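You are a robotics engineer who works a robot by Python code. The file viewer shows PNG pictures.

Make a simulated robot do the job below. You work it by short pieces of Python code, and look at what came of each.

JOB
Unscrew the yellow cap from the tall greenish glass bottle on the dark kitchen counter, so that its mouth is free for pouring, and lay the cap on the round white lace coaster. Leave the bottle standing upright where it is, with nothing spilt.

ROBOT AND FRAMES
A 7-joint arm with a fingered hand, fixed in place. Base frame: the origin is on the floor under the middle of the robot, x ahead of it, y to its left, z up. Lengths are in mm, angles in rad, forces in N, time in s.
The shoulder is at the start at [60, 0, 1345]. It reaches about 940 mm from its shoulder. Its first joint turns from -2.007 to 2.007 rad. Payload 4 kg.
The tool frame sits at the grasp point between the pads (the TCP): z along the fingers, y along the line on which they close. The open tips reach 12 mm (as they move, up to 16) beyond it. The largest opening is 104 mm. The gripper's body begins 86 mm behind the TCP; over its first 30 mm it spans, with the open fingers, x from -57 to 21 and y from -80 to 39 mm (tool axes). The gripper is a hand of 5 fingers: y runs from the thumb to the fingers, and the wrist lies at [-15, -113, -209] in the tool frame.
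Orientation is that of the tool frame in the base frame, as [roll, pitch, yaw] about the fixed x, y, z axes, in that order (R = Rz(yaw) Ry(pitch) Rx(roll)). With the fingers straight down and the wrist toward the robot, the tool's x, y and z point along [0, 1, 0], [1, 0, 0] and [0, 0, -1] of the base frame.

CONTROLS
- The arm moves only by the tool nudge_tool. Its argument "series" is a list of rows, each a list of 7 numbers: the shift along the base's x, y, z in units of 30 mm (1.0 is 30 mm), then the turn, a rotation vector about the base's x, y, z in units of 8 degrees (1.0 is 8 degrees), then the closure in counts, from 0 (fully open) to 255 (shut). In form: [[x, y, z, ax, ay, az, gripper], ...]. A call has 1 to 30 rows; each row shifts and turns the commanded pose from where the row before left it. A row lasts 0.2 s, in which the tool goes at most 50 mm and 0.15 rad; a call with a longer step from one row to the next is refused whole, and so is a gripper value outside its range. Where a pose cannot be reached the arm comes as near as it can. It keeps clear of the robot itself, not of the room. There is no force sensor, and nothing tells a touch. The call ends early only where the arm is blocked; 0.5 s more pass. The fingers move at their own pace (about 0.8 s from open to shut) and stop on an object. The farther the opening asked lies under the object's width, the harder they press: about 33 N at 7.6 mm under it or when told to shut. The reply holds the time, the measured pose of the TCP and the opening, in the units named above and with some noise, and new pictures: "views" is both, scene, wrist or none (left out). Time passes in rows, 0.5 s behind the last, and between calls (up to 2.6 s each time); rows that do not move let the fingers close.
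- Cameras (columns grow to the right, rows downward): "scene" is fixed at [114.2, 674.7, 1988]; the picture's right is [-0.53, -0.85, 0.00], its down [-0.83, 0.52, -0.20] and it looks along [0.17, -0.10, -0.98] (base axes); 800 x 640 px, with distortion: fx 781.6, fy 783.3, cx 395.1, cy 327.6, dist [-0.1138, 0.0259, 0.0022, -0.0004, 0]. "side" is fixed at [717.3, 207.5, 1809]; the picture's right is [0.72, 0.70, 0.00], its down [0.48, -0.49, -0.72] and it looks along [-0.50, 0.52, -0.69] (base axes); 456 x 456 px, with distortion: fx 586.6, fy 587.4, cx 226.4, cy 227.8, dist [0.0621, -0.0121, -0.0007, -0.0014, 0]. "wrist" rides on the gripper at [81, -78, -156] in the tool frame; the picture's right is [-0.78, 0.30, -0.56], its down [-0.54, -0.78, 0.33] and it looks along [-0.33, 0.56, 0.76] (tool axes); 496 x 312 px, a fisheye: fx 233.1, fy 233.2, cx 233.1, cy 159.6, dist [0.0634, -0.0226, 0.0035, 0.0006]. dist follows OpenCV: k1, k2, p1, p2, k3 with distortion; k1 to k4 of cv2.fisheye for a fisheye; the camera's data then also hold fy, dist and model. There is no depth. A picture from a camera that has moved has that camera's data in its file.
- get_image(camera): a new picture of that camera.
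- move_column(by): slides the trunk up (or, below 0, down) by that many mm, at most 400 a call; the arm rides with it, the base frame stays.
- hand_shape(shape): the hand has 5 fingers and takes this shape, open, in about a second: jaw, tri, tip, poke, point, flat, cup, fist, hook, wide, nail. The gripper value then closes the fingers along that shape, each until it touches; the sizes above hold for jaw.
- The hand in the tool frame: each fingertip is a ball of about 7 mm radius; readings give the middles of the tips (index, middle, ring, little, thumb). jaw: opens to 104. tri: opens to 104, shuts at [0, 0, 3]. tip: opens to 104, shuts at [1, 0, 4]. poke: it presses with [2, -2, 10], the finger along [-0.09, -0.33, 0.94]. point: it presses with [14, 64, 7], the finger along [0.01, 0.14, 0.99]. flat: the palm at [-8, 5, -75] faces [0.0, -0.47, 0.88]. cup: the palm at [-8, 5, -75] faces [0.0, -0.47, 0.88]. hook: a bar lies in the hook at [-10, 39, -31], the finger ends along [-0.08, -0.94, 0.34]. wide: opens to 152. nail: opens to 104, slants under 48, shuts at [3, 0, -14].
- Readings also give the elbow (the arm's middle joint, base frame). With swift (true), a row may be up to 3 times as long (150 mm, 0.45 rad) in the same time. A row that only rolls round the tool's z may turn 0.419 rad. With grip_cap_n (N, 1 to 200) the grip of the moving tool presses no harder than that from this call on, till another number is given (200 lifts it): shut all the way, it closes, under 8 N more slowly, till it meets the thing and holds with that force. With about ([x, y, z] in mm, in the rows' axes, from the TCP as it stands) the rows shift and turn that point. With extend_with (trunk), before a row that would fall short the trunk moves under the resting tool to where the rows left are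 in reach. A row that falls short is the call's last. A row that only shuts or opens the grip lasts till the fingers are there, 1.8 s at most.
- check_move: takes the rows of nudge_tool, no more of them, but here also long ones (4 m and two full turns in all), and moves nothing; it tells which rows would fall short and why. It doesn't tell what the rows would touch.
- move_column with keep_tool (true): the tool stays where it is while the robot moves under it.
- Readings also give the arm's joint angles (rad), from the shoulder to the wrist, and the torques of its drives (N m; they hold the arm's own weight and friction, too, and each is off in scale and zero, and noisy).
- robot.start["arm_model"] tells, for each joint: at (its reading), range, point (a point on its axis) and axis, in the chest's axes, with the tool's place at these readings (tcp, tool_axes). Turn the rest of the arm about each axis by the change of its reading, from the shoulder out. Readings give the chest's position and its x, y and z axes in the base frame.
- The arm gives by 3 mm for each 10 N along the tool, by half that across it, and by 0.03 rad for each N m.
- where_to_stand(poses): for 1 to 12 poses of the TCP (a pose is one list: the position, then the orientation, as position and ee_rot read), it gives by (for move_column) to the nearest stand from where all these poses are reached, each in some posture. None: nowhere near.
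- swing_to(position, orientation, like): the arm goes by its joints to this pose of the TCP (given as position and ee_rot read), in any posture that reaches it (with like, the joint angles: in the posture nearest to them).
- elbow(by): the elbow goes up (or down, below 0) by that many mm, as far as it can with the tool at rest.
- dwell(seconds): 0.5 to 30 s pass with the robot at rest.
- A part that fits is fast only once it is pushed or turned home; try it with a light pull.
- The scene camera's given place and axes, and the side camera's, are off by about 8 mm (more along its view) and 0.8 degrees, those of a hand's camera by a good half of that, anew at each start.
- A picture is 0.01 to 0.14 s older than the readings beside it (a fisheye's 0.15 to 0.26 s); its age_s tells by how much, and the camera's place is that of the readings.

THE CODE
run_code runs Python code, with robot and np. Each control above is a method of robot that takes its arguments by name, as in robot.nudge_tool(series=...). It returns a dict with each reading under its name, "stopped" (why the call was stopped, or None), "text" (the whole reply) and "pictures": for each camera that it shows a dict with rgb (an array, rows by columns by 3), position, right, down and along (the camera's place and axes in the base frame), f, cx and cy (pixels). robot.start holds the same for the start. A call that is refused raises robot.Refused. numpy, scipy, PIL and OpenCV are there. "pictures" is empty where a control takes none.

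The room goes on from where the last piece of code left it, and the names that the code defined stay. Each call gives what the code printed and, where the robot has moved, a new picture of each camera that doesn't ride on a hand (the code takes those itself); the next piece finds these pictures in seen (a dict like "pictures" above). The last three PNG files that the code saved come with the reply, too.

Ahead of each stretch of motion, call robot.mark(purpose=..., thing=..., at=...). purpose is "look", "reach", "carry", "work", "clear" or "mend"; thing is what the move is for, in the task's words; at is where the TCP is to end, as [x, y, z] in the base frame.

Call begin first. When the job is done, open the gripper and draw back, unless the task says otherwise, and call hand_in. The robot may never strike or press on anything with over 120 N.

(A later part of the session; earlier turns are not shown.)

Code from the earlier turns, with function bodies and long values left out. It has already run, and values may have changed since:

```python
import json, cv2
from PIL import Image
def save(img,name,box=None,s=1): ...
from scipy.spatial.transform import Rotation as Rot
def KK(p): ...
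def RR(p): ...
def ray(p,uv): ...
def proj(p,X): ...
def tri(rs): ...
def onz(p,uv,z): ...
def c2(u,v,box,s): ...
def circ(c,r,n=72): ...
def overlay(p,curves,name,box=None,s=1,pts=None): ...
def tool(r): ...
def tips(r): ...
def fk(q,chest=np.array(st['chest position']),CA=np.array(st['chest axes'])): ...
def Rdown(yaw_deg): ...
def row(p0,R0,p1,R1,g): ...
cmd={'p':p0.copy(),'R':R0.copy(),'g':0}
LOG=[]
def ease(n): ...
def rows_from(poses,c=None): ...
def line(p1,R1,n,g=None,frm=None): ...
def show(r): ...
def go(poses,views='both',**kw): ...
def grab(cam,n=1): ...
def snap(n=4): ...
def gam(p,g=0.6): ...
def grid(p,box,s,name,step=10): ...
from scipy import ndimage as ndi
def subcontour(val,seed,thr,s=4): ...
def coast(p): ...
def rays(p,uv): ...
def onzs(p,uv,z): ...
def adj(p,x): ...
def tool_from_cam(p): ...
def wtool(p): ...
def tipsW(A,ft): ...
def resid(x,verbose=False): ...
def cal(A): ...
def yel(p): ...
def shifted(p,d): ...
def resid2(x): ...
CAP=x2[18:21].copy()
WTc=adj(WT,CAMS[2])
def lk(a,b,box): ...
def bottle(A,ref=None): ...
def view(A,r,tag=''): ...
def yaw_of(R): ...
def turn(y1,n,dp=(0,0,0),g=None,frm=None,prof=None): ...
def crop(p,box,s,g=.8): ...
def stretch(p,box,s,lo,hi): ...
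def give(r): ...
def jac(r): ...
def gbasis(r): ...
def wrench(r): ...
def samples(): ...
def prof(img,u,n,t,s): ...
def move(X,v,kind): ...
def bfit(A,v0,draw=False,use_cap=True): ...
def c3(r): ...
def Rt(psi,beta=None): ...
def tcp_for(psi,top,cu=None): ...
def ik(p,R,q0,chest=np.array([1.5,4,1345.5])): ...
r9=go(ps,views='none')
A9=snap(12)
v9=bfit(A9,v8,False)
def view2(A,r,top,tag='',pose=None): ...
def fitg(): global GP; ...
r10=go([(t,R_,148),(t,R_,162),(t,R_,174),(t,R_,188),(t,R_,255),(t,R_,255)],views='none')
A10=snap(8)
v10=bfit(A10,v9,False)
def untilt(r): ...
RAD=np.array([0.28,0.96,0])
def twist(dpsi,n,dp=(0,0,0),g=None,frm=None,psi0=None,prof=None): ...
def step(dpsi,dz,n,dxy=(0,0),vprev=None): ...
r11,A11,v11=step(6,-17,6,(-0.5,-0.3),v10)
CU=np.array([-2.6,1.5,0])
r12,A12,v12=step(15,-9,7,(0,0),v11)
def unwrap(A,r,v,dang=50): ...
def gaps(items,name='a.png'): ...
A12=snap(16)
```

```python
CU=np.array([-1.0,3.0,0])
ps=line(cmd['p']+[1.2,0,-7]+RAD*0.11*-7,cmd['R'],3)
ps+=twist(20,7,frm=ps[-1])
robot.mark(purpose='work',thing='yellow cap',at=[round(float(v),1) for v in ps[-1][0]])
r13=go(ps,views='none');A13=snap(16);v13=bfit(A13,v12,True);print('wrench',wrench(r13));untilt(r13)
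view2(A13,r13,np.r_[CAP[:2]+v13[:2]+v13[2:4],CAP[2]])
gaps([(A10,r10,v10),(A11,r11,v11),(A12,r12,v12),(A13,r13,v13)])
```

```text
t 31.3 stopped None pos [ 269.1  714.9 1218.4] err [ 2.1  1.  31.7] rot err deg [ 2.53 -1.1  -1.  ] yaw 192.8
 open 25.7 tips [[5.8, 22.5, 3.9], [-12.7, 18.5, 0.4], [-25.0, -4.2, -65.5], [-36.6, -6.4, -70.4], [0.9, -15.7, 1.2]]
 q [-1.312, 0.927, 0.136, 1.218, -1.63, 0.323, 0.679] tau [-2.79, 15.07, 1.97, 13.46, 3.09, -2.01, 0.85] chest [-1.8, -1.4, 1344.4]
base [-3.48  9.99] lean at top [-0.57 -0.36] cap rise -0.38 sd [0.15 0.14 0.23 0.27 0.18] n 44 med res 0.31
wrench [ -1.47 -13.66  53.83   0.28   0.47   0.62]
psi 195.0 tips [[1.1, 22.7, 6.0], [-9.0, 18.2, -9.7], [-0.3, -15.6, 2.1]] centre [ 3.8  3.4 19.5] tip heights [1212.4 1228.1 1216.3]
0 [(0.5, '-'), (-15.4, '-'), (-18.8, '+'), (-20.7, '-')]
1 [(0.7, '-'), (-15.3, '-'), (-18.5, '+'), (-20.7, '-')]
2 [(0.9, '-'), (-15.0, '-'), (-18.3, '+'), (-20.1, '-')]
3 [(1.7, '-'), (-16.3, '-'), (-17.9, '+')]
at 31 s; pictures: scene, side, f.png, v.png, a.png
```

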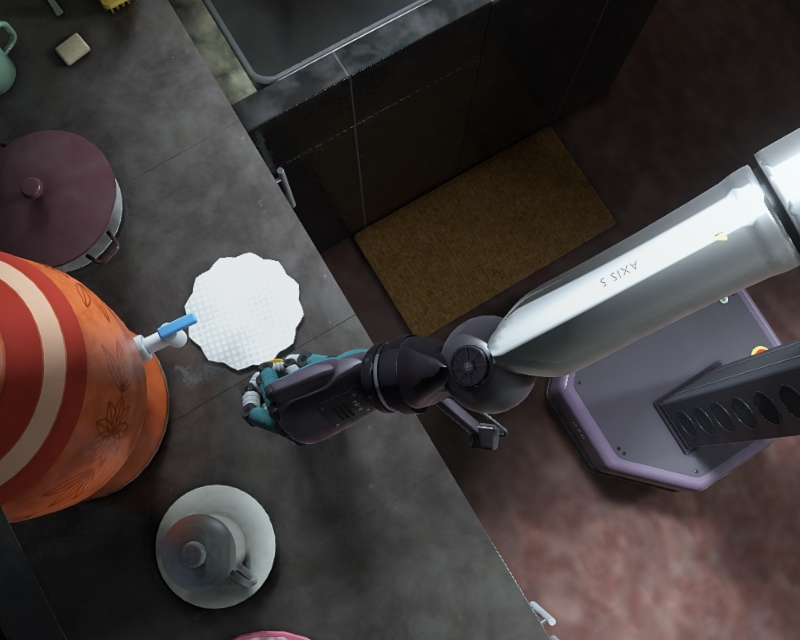

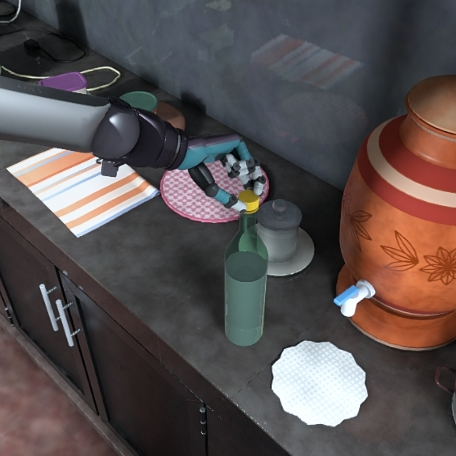

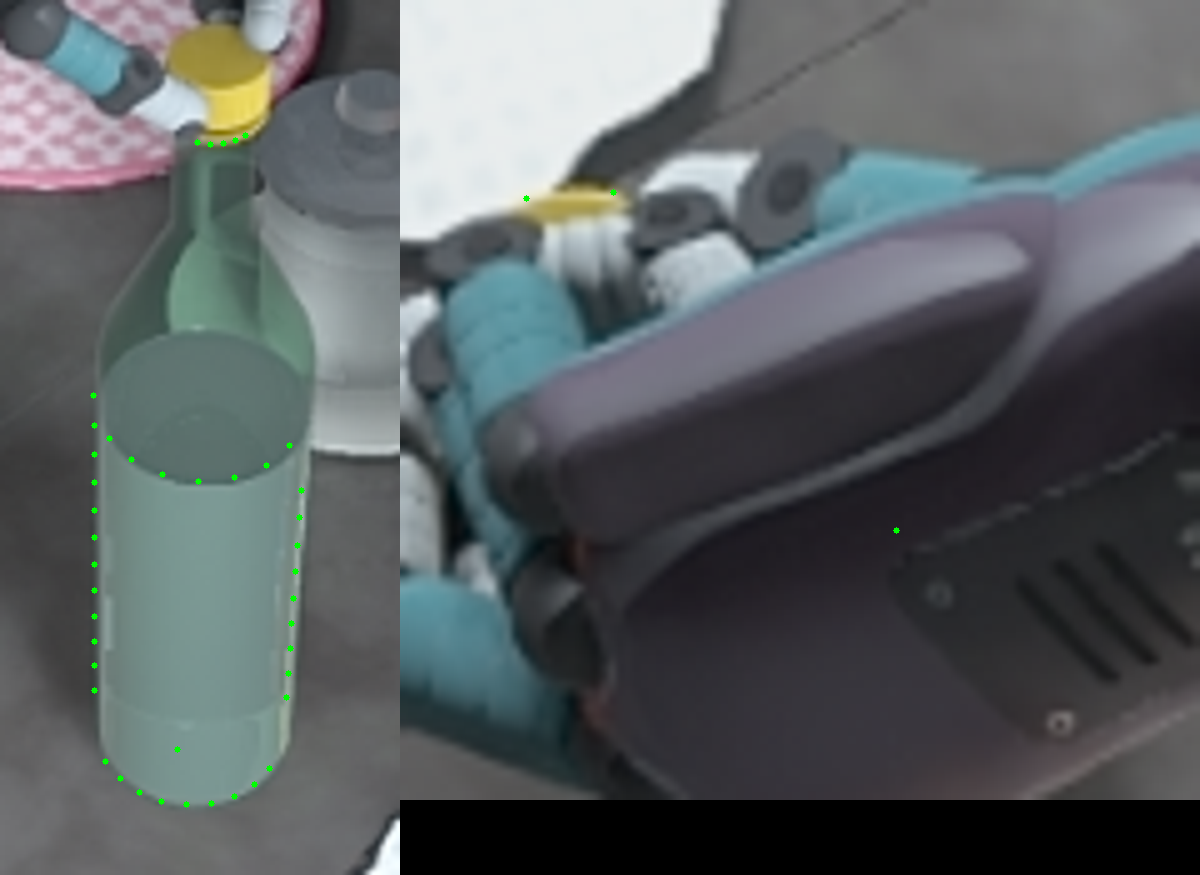

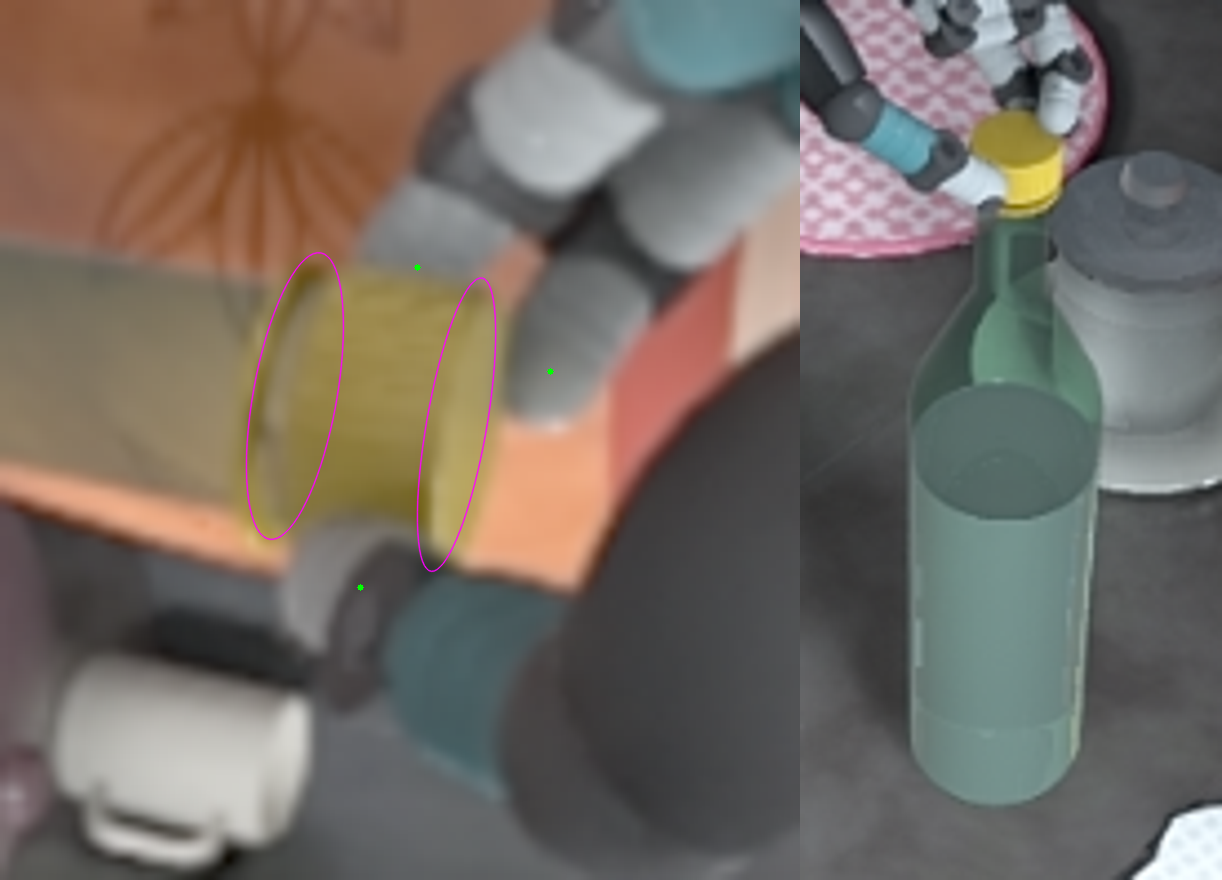

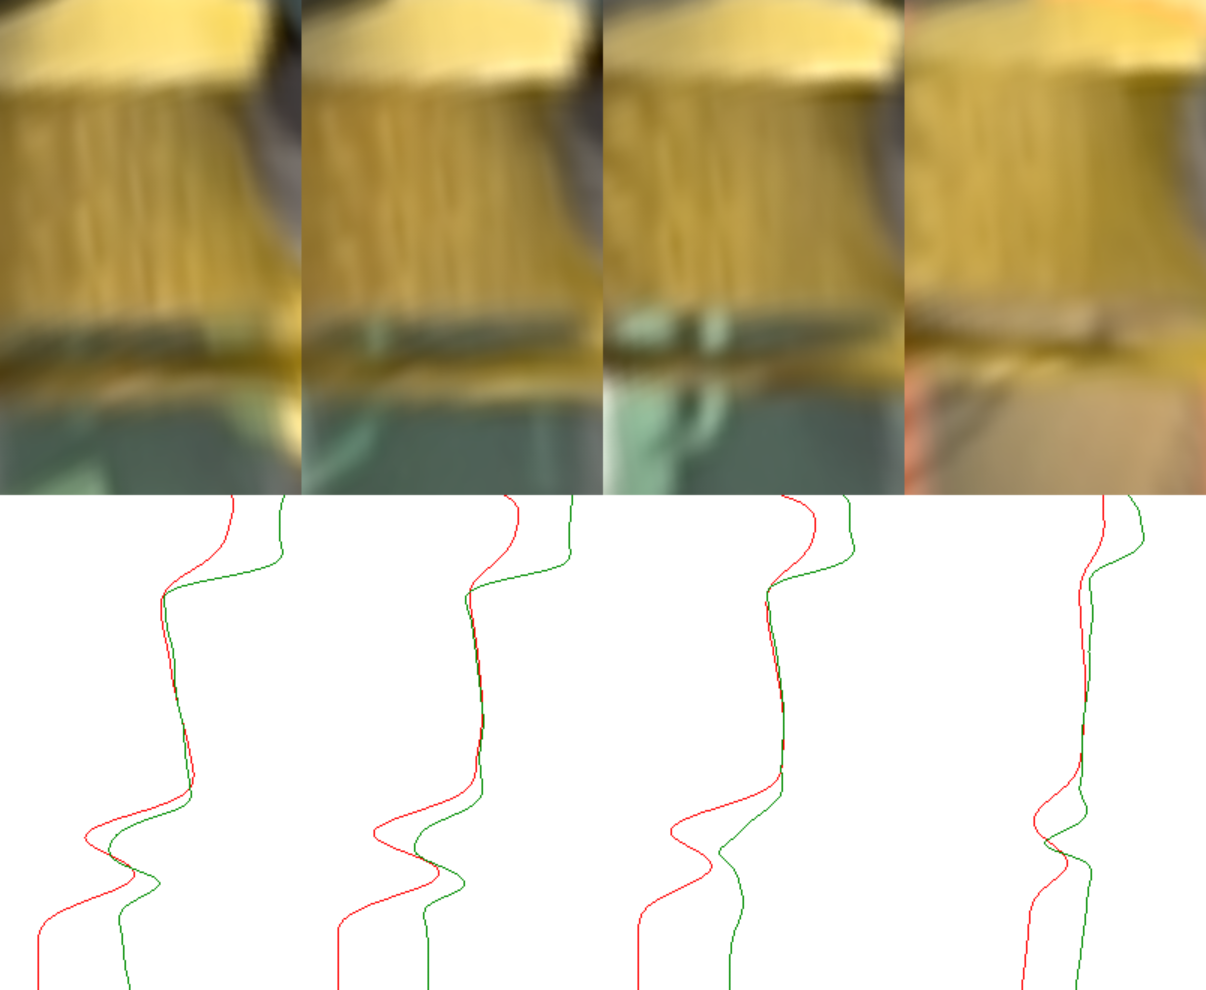

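```python
def blueprof(items):
    for k,(A,r,v) in enumerate(items):
        zs,U=unwrap(A,r,v);m=U[:,70:125].mean(1)
        Y=m@[.299,.587,.114];cb=(m[:,0]+m[:,1])/2-m[:,2]
        d=np.gradient(ndi.gaussian_filter1d(Y,3));i=np.argmin(d[:110]);w=np.clip(-d[i-12:i+13],0,None);zt=(zs[i-12:i+13]*w).sum()/w.sum()
        j=190+np.argmin(cb[190:245]);jr=j+np.argmax(cb[j:j+50]);jd=200+np.argmin(Y[200:265])
        print(k,'top',round(zt,2),'gap mid',round(zs[j]-zt,2),'ring',round(zs[jr]-zt,2),'dark line',round(zs[jd]-zt,2))
blueprof([(A9,r9,v9),(A10,r10,v10),(A11,r11,v11),(A12,r12,v12),(A13,r13,v13)])
for A in (A10,A11,A12,A13):
    print('top edge',lk(A9['side'],A['side'],(245,199,254,207)),'band foot',lk(A9['side'],A['side'],(247,207,254,212)),'ring',lk(A9['side'],A['side'],(246,212,252,218)))
Image.fromarray(np.hstack([crop(A['side'],(232,184,262,222),10) for A in (A9,A11,A12,A13)])).save('a.png')
Image.fromarray(np.hstack([stretch(A['side'],(218,240,272,352),6,40,150) for A in (A11,A12,A13)])).save('b.png')
```

```text
0 top 0.23 gap mid -17.43 ring -19.83 dark line -17.83
1 top 0.54 gap mid -17.34 ring -19.84 dark line -18.04
2 top 0.63 gap mid -17.13 ring -19.83 dark line -18.13
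3 top 0.92 gap mid -17.32 ring -19.62 dark line -18.62
4 top 1.71 gap mid -17.31 ring -20.11 dark line -18.91
top edge [ 0.64 -0.07] band foot [0.51 0.04] ring [0.07 0.05]
top edge [ 0.5 -0. ] band foot [0.39 0.07] ring [0.35 0.03]
top edge [ 1.33 -0.61] band foot [ 1.31 -0.48] ring [ 1.39 -0.4 ]
top edge [ 2.13 -0.79] band foot [ 2.02 -0.81] ring [ 1.43 -0.32]
at 31 s; pictures: a.png, b.png
```

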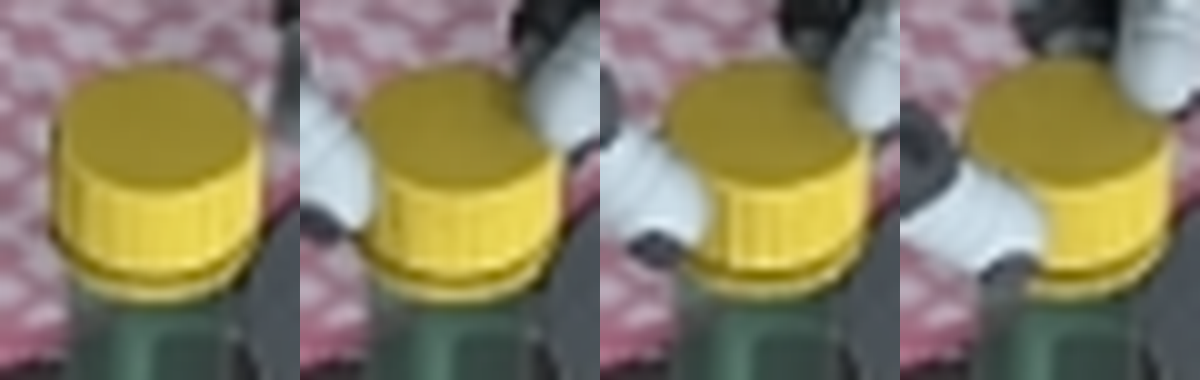

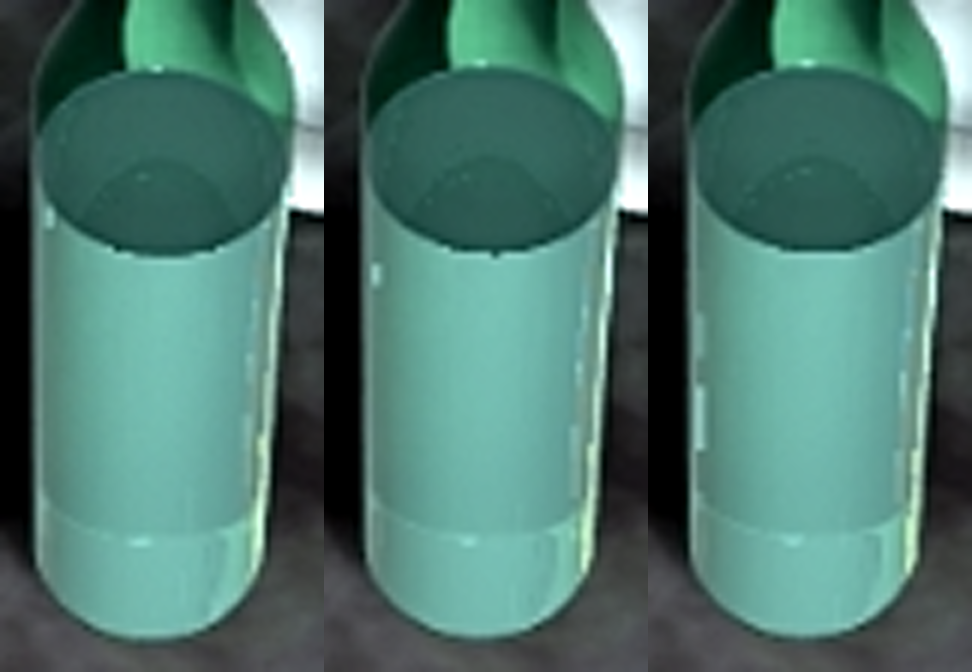

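```python
CU=np.array([-1.0,3.0,0])
ps=twist(38,12,np.array([0.8,0.0,18])+RAD*0.10*18)
print(robot.check_move(series=rows_from(ps))['text'][:200])
robot.mark(purpose='work',thing='yellow cap',at=[round(float(v),1) for v in ps[-1][0]])
r14=go(ps,views='none');A14=snap(16);v14=bfit(A14,v13,True);print('wrench',wrench(r14));untilt(r14)
view2(A14,r14,np.r_[CAP[:2]+v14[:2]+v14[2:4],CAP[2]])
gaps([(A10,r10,v10),(A12,r12,v12),(A13,r13,v13),(A14,r14,v14)]);blueprof([(A14,r14,v14)])
```

```text
every row is in reach
fingertips at the last pose, as now bent (base frame): [[251.0, 727.0, 1198.0], [261.0, 733.0, 1213.0], [257.0, 689.0, 1269.0], [261.0, 691.0, 1282.0], [283.0, 705.0, 1204.0]]
t 34.1 stopped None pos [ 271.7  715.8 1220.5] err [ 1.4 -0.4 15.8] rot err deg [ 1.42  0.03 -0.37] yaw 232.7
 open 25.5 tips [[6.7, 22.2, 3.7], [-10.5, 17.3, 1.0], [-25.0, -4.2, -65.5], [-36.6, -6.4, -70.4], [2.0, -16.4, 0.5]]
 q [-1.03, 0.934, 0.269, 1.203, -2.044, -0.367, 0.532] tau [-0.47, -6.3, -0.76, 4.42, -0.97, -0.54, 0.38] chest [-0.7, 0.4, 1344.1]
base [-3.84 10.27] lean at top [-0.71 -0.56] cap rise 5.16 sd [0.11 0.12 0.32 0.4  2.46] n 46 med res 0.34
wrench [-0.23 -3.99 26.22  0.13 -0.13 -0.4 ]
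psi 233.6 tips [[2.0, 22.3, 7.1], [-8.0, 17.2, -7.1], [1.0, -16.4, 2.0]] centre [ 5.6  2.9 19.8] tip heights [1213.4 1227.6 1218.5]
0 [(0.5, '-'), (-15.4, '-'), (-18.8, '+'), (-20.7, '-')]
1 [(0.9, '-'), (-15.0, '-'), (-18.3, '+'), (-20.1, '-')]
2 [(1.7, '-'), (-16.3, '-'), (-17.9, '+')]
3 [(-13.9, '-'), (-16.7, '+'), (-19.7, '-')]
0 top 0.96 gap mid -16.16 ring -19.06 dark line -16.26
at 34 s; pictures: scene, side, f.png, v.png, a.png
```

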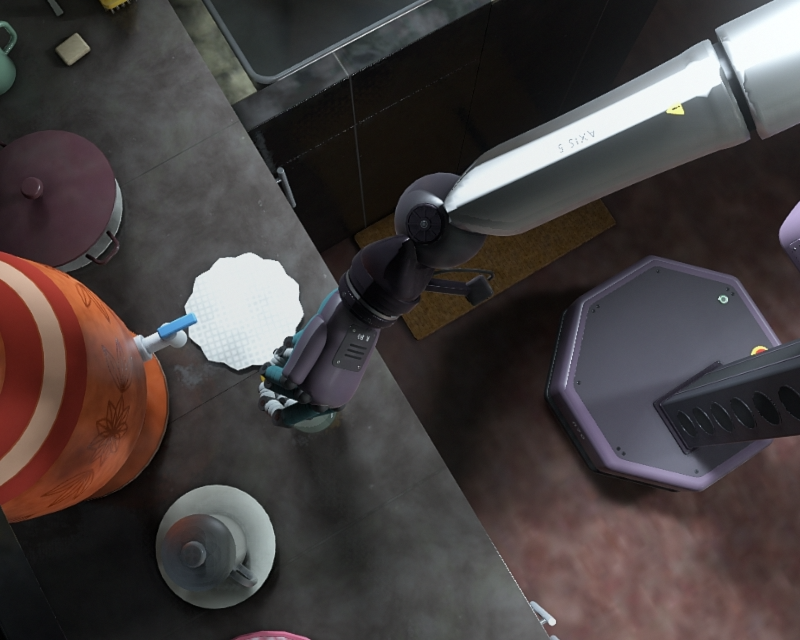

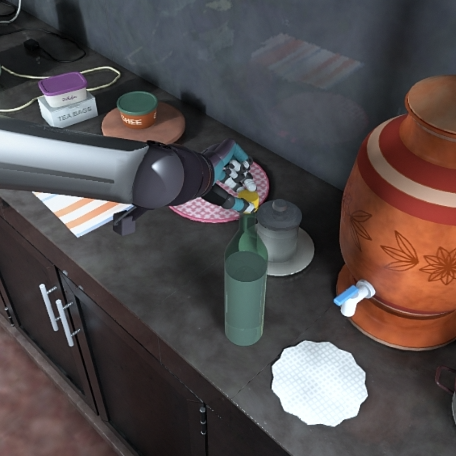

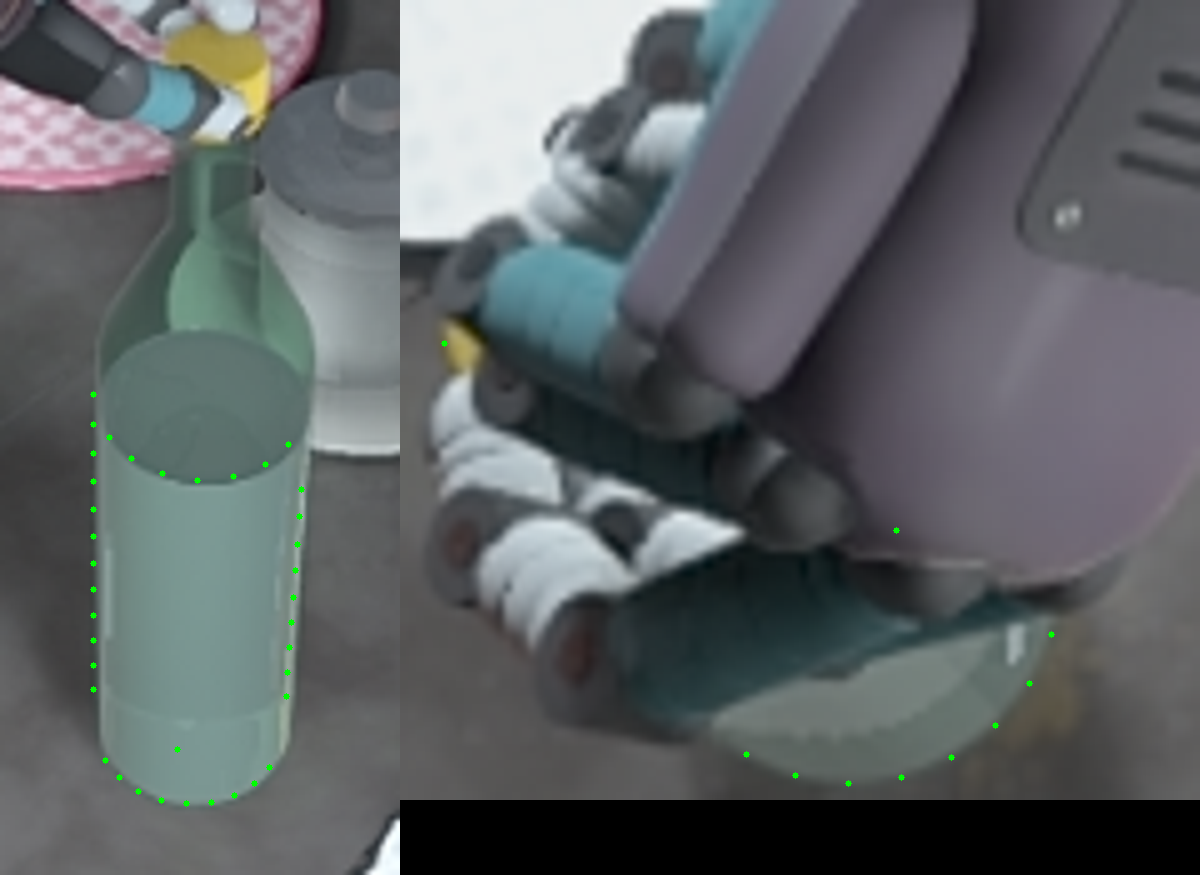

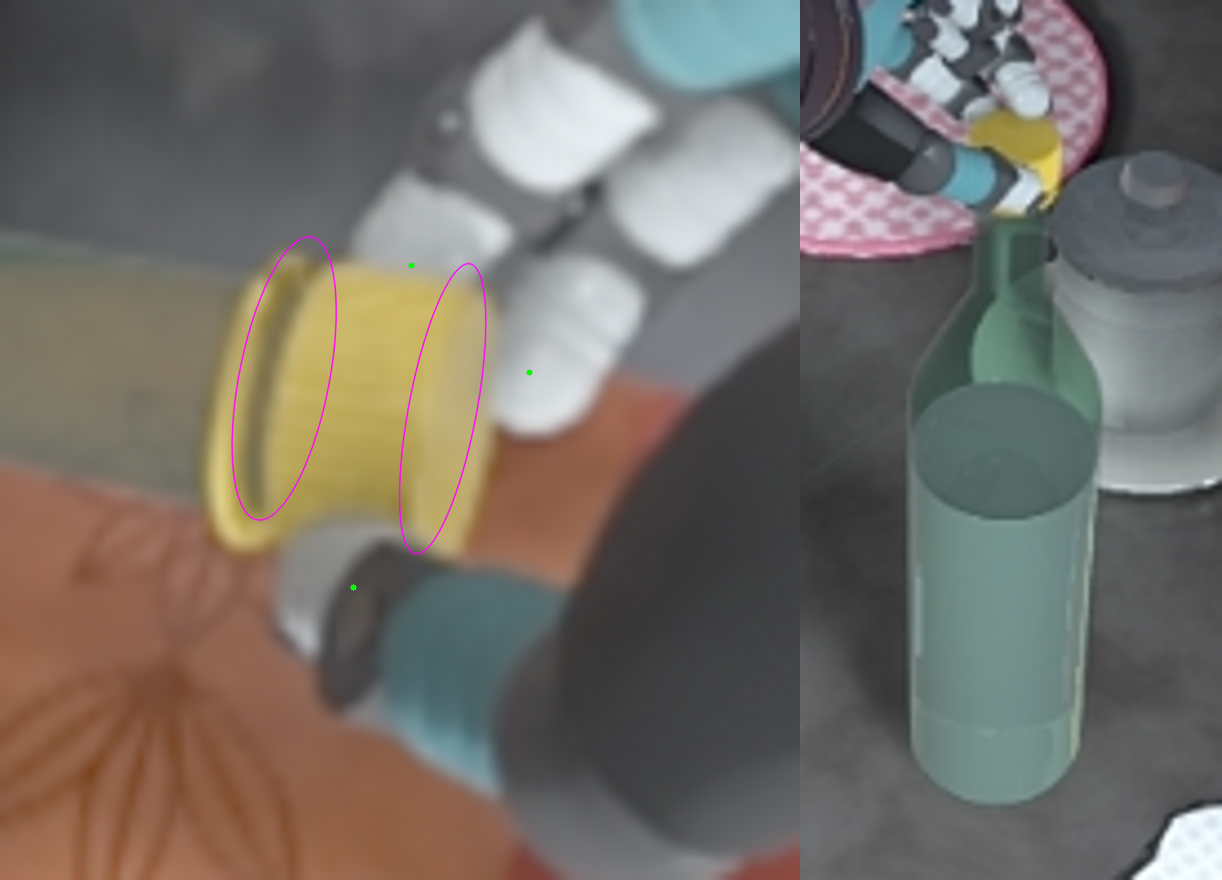

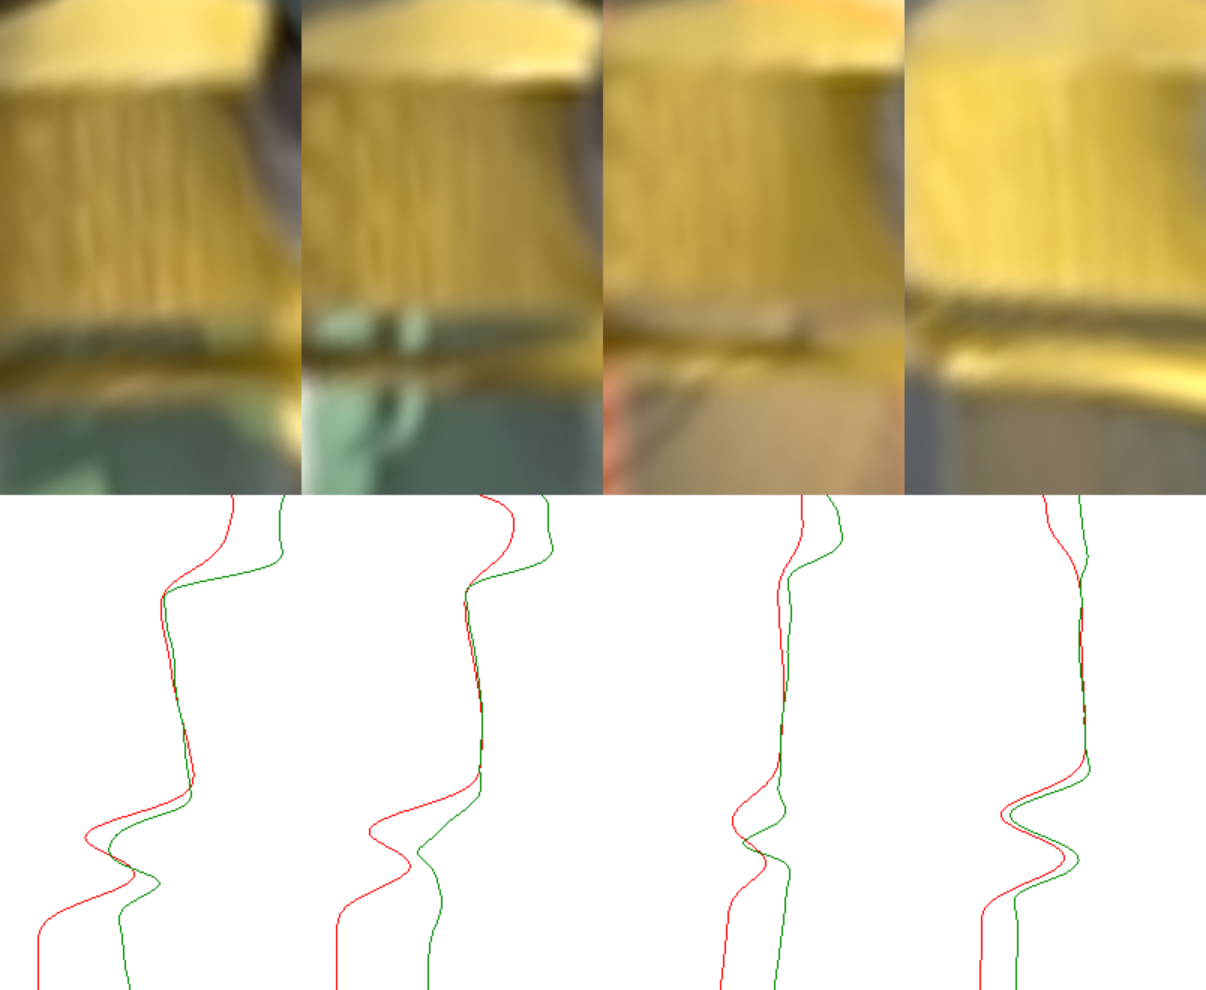

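```python
def cmd_of(r): return [c for c,rr in LOG if rr is r][0]
def psi_of(R): return (np.degrees(np.arctan2(R[1,1],R[0,1]))+90)%360
DATA=[(r10,v10),(r11,v11),(r12,v12),(r13,v13),(r14,v14)]
def fitmodel(DATA,c=0.8):
    A_=[];b_=[]
    for r,v in DATA:
        cm=cmd_of(r);Rz=Rdown(psi_of(cm['R']))[:2,:2];d=r['position'][2]-cm['p'][2]
        A_.append(np.c_[Rz,np.eye(2),np.eye(2)*d,Rz*d]);b_.append(CAP[:2]+v[:2]+v[2:4]*(1+c)-cm['p'][:2])
    pr=np.diag([1/2,1/2,1/3,1/3,1/.1,1/.1,1/.08,1/.08])*.4
    A_=np.vstack(A_);b_=np.concatenate(b_)
    m=np.linalg.lstsq(np.vstack([A_,pr]),np.r_[b_,pr@[-2,2,0,-1,0.02,.06,0,0]],rcond=None)[0];print(m.round(2),(A_@m-b_).round(1));return m
M=fitmodel(DATA)
def cmd_xy(axis,psi,d,m=None):
    m=M if m is None else m;Rz=Rdown(psi)[:2,:2]
    return np.array(axis)-np.c_[Rz,np.eye(2),np.eye(2)*d,Rz*d]@m
AX=CAP[:2]+v14[:2];print(cmd['p'],cmd_xy(AX,234,15.8),cmd_xy(AX,271,1))
y0=psi_of(cmd['R']);z0=cmd['p'][2];res0=cmd['p'][:2]-cmd_xy(AX,y0,15.8);ps=[]
for s in ease(10):
    ps.append((np.r_[cmd_xy(AX,y0+(271-y0)*s,15.8-15*s)+res0*max(0,1-3*s),z0+16*s],Rt(y0+(271-y0)*s),255))
print(robot.check_move(series=rows_from(ps))['text'][:100])
robot.mark(purpose='work',thing='yellow cap',at=[round(float(v),1) for v in ps[-1][0]])
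r15=go(ps,views='none');A15=snap(16);v15=bfit(A15,np.r_[v14[:4],0],True,use_cap=False);print('wrench',wrench(r15));untilt(r15)
view2(A15,r15,np.r_[CAP[:2]+v15[:2]+v15[2:4],CAP[2]])
gaps([(A10,r10,v10),(A12,r12,v12),(A14,r14,v14),(A15,r15,v15)])
```

```text
[-2.33  3.56 -2.45 -3.95  0.02  0.08 -0.02  0.06] [-0.1 -0.1  0.1  0.5 -0.  -0.6 -0.1  0.2  0.1  0. ]
[ 270.31862759  716.23422768 1204.67557953] [271.47282357 717.20156146] [273.27529004 720.84205028]
every row is in reach
fingertips at the last pose, as now bent (base frame): [[251.0, 716.0, 1214.0]
t 36.5 stopped None pos [ 272.7  719.  1222.4] err [-0.6 -1.9  1.7] rot err deg [0.09 0.35 0.14] yaw 270.8
 open 23.9 tips [[6.7, 22.2, 3.7], [-10.3, 17.1, 1.7], [-25.0, -4.2, -65.5], [-36.6, -6.4, -70.4], [4.5, -16.0, 0.5]]
 q [-0.991, 1.216, 0.216, 0.607, -2.33, -1.206, 0.492] tau [0.89, -27.02, 0.54, -5.17, 0.28, 0.26, 0.08] chest [0.6, 4.6, 1344.3]
base [-3.8   9.87] lean at top [ 1.06 -0.1 ] cap rise 0.0 sd [ 0.1   0.11  0.38  0.32 20.  ] n 50 med res 0.37
wrench [-1.72  0.05  3.08  0.08  0.03 -0.  ]
psi 271.1 tips [[2.1, 22.2, 7.2], [-8.5, 17.1, -6.2], [2.8, -16.0, 3.6]] centre [ 4.9  3.2 19.3] tip heights [1215.2 1228.6 1218.8]
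0 [(0.5, '-'), (-15.4, '-'), (-18.8, '+'), (-20.7, '-')]
1 [(0.9, '-'), (-15.0, '-'), (-18.3, '+'), (-20.1, '-')]
2 [(-13.9, '-'), (-16.7, '+'), (-19.7, '-')]
3 [(1.8, '+'), (-2.7, '+'), (-14.5, '-'), (-17.6, '+'), (-20.8, '-')]
at 36 s; pictures: scene, side, f.png, v.png, a.png
```

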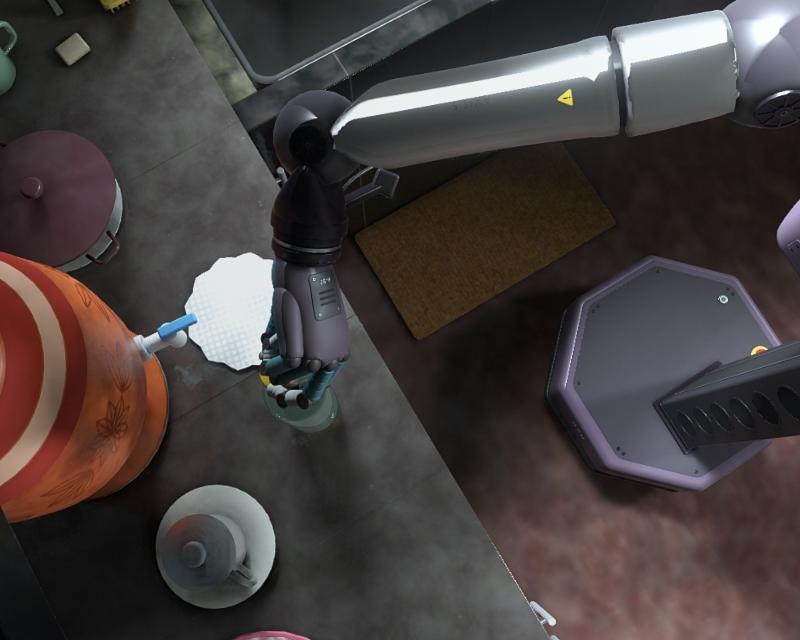

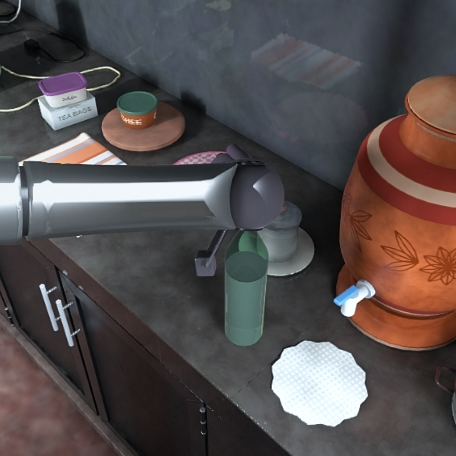

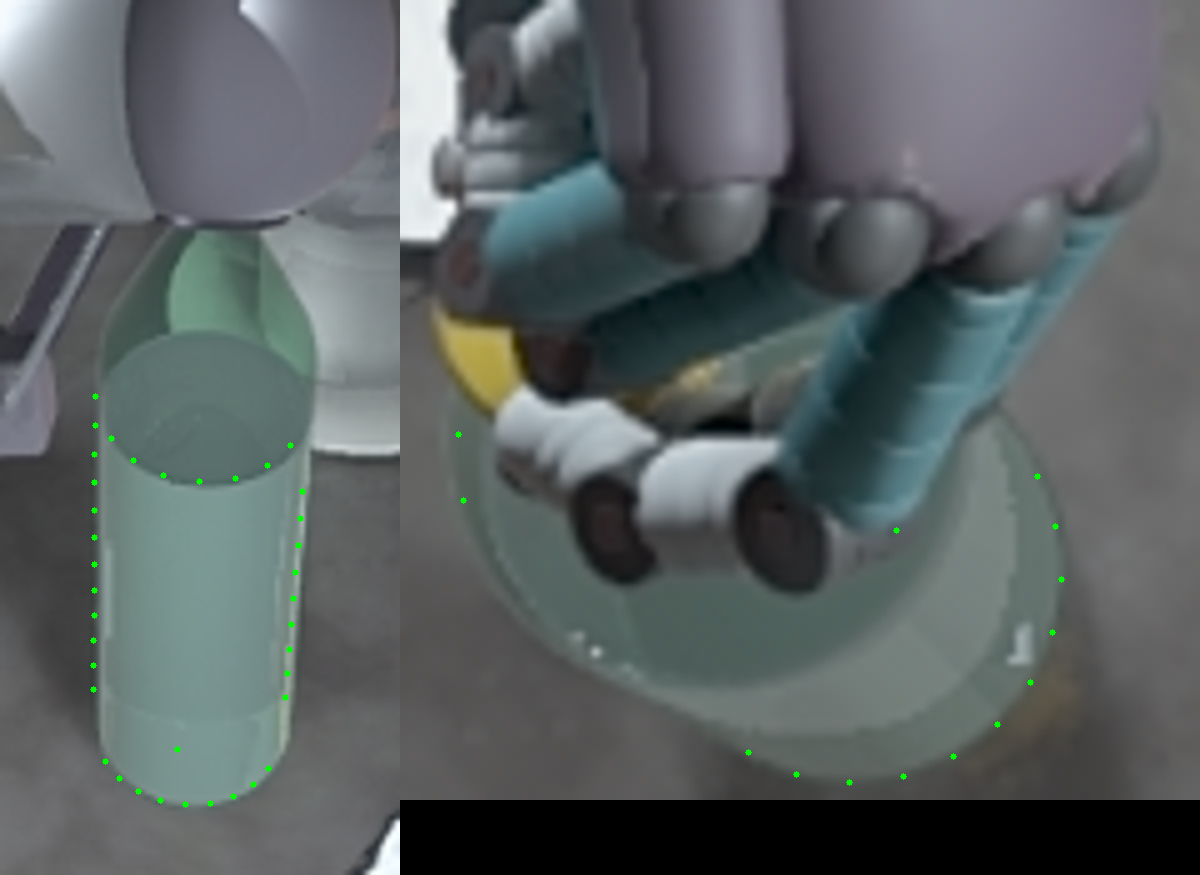

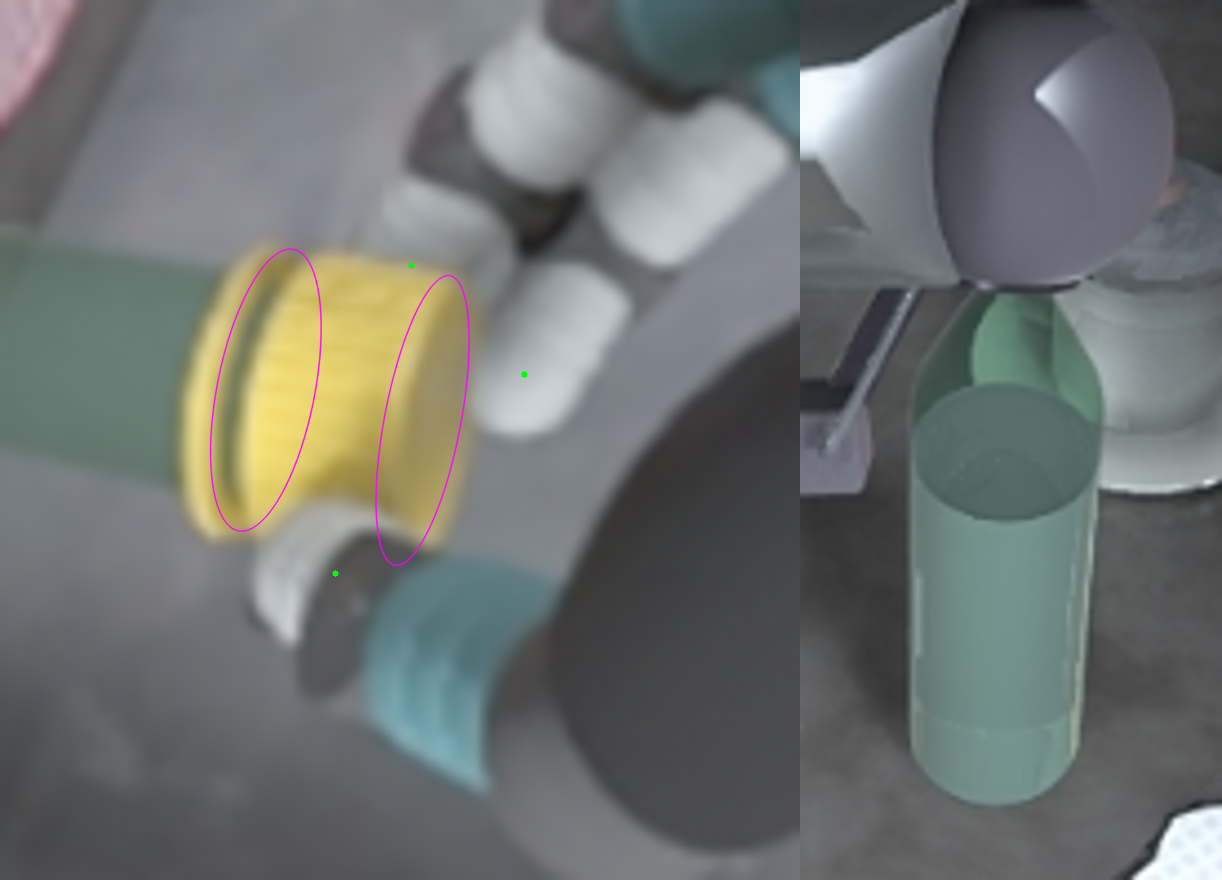

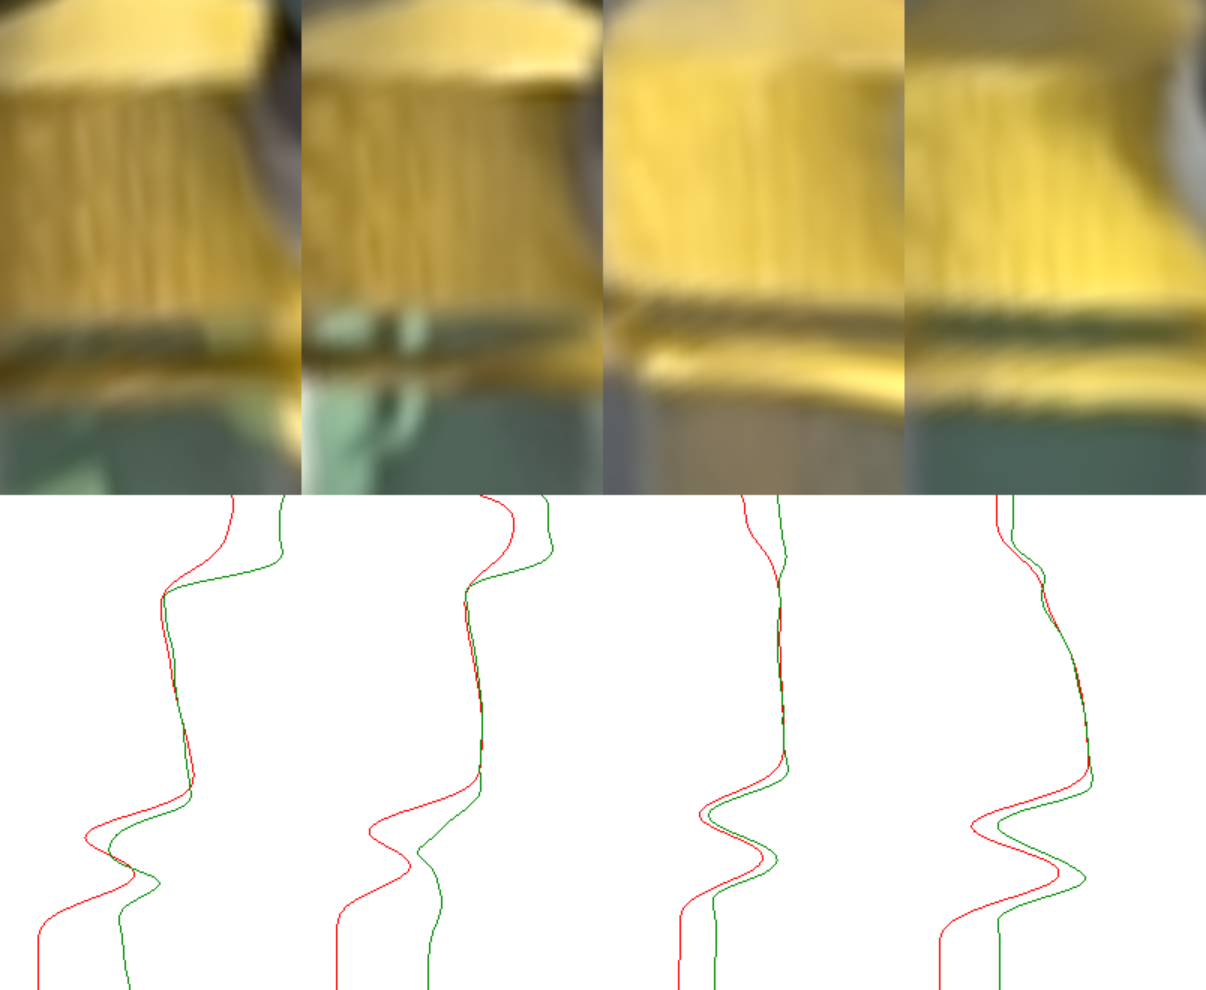

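```python
AX=CAP[:2]+v15[:2]
CU=np.array([-2.2,2.0,0]);E0=np.array([-1.2,-2.3])
def hand_at(psi,z,axis=None): return np.r_[(AX if axis is None else axis)-E0-(Rdown(psi)@CU)[:2],z]
def trap(n,k=3):
    w=np.minimum(1,np.minimum(np.arange(1,n+1),np.arange(n,0,-1))/(k+.0));return np.cumsum(w)/w.sum()
pa=cmd['p'].copy();Ra=cmd['R']
ps=[(pa+[-0.8,0,0.5],Ra,190),(pa+[-0.8,0,0.5],Ra,165),(pa+[-0.8,0,0.5],Ra,135)]
for s in trap(20):
    psi=271+(142-271)*s;b=45-17*np.clip((195-psi)/53,0,1)
    ps.append((hand_at(psi,1221.2-2*s),Rt(psi,b),130))
rows=np.array(rows_from(ps));print(np.linalg.norm(rows[:,3:6],axis=1).max()*8)
nxt=[(hand_at(a,1220),Rt(a,28),130) for a in np.linspace(142,260,8)[1:]]
print(robot.check_move(series=rows_from(ps+nxt))['text'][:300])
robot.mark(purpose='reach',thing='yellow cap',at=[round(float(v),1) for v in ps[-1][0]])
r16=go(ps,views='none');A16=snap(12);v16=bfit(A16,np.r_[v15[:2],0,0,0],False);untilt(r16)
view2(A16,r16,np.r_[CAP[:2]+v16[:2],CAP[2]+1])
print(Rdown(142).T@(np.r_[CAP[:2]+v16[:2],CAP[2]+1.3]-tool(r16)[0]))
print('top edge',lk(A9['side'],A16['side'],(240,199,254,207)),'band foot',lk(A9['side'],A16['side'],(241,207,254,212)),'ring',lk(A9['side'],A16['side'],(241,213,252,218)))
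Image.fromarray(np.hstack([crop(A['side'],(232,184,262,222),14) for A in (A9,A16)])).save('a.png')
```

```text
7.525851117095868
would fall short: row 20, 21, 22, 23, 24 (row 20: the arm would meet the robot's body; short by 1.0 mm and 0.157 rad; another posture of the arm reaches the last pose; with extend_with the robot looks for a place from which the rows are in reach)
fingertips at the last pose, as now bent (base frame)
t 42.5 stopped None pos [ 264.9  716.8 1220.5] err [-0.6 -4.1  1.3] rot err deg [-2.76 -6.64 23.61] yaw 165.4
 open 50.5 tips [[9.0, 31.8, 4.6], [-8.4, 31.8, 4.1], [-25.2, -7.4, -56.5], [-35.1, -8.8, -61.0], [-1.0, -32.6, 3.5]]
 q [-1.829, 1.241, -1.031, 0.871, -2.714, -0.658, 3.016] tau [-0.88, -28.23, -4.39, -3.22, -0.37, 0.94, -0.02] chest [-0.4, 4.5, 1344.7]
base [-3.69  9.83] lean at top [-0.29 -0.27] cap rise -0.49 sd [0.16 0.14 0.42 0.25 0.31] n 45 med res 0.62
psi 165.7 tips [[4.7, 31.9, 8.7], [-9.2, 31.8, -1.7], [-2.8, -32.6, 2.5]] centre [-2.1 -0.  32.6] tip heights [1211.8 1222.2 1218. ]
[-0.67156419  3.0829578  -2.67557953]
top edge [ 0.46 -1.14] band foot [ 0.77 -1.17] ring [ 0.68 -0.21]
at 43 s; pictures: scene, side, v.png, a.png
```

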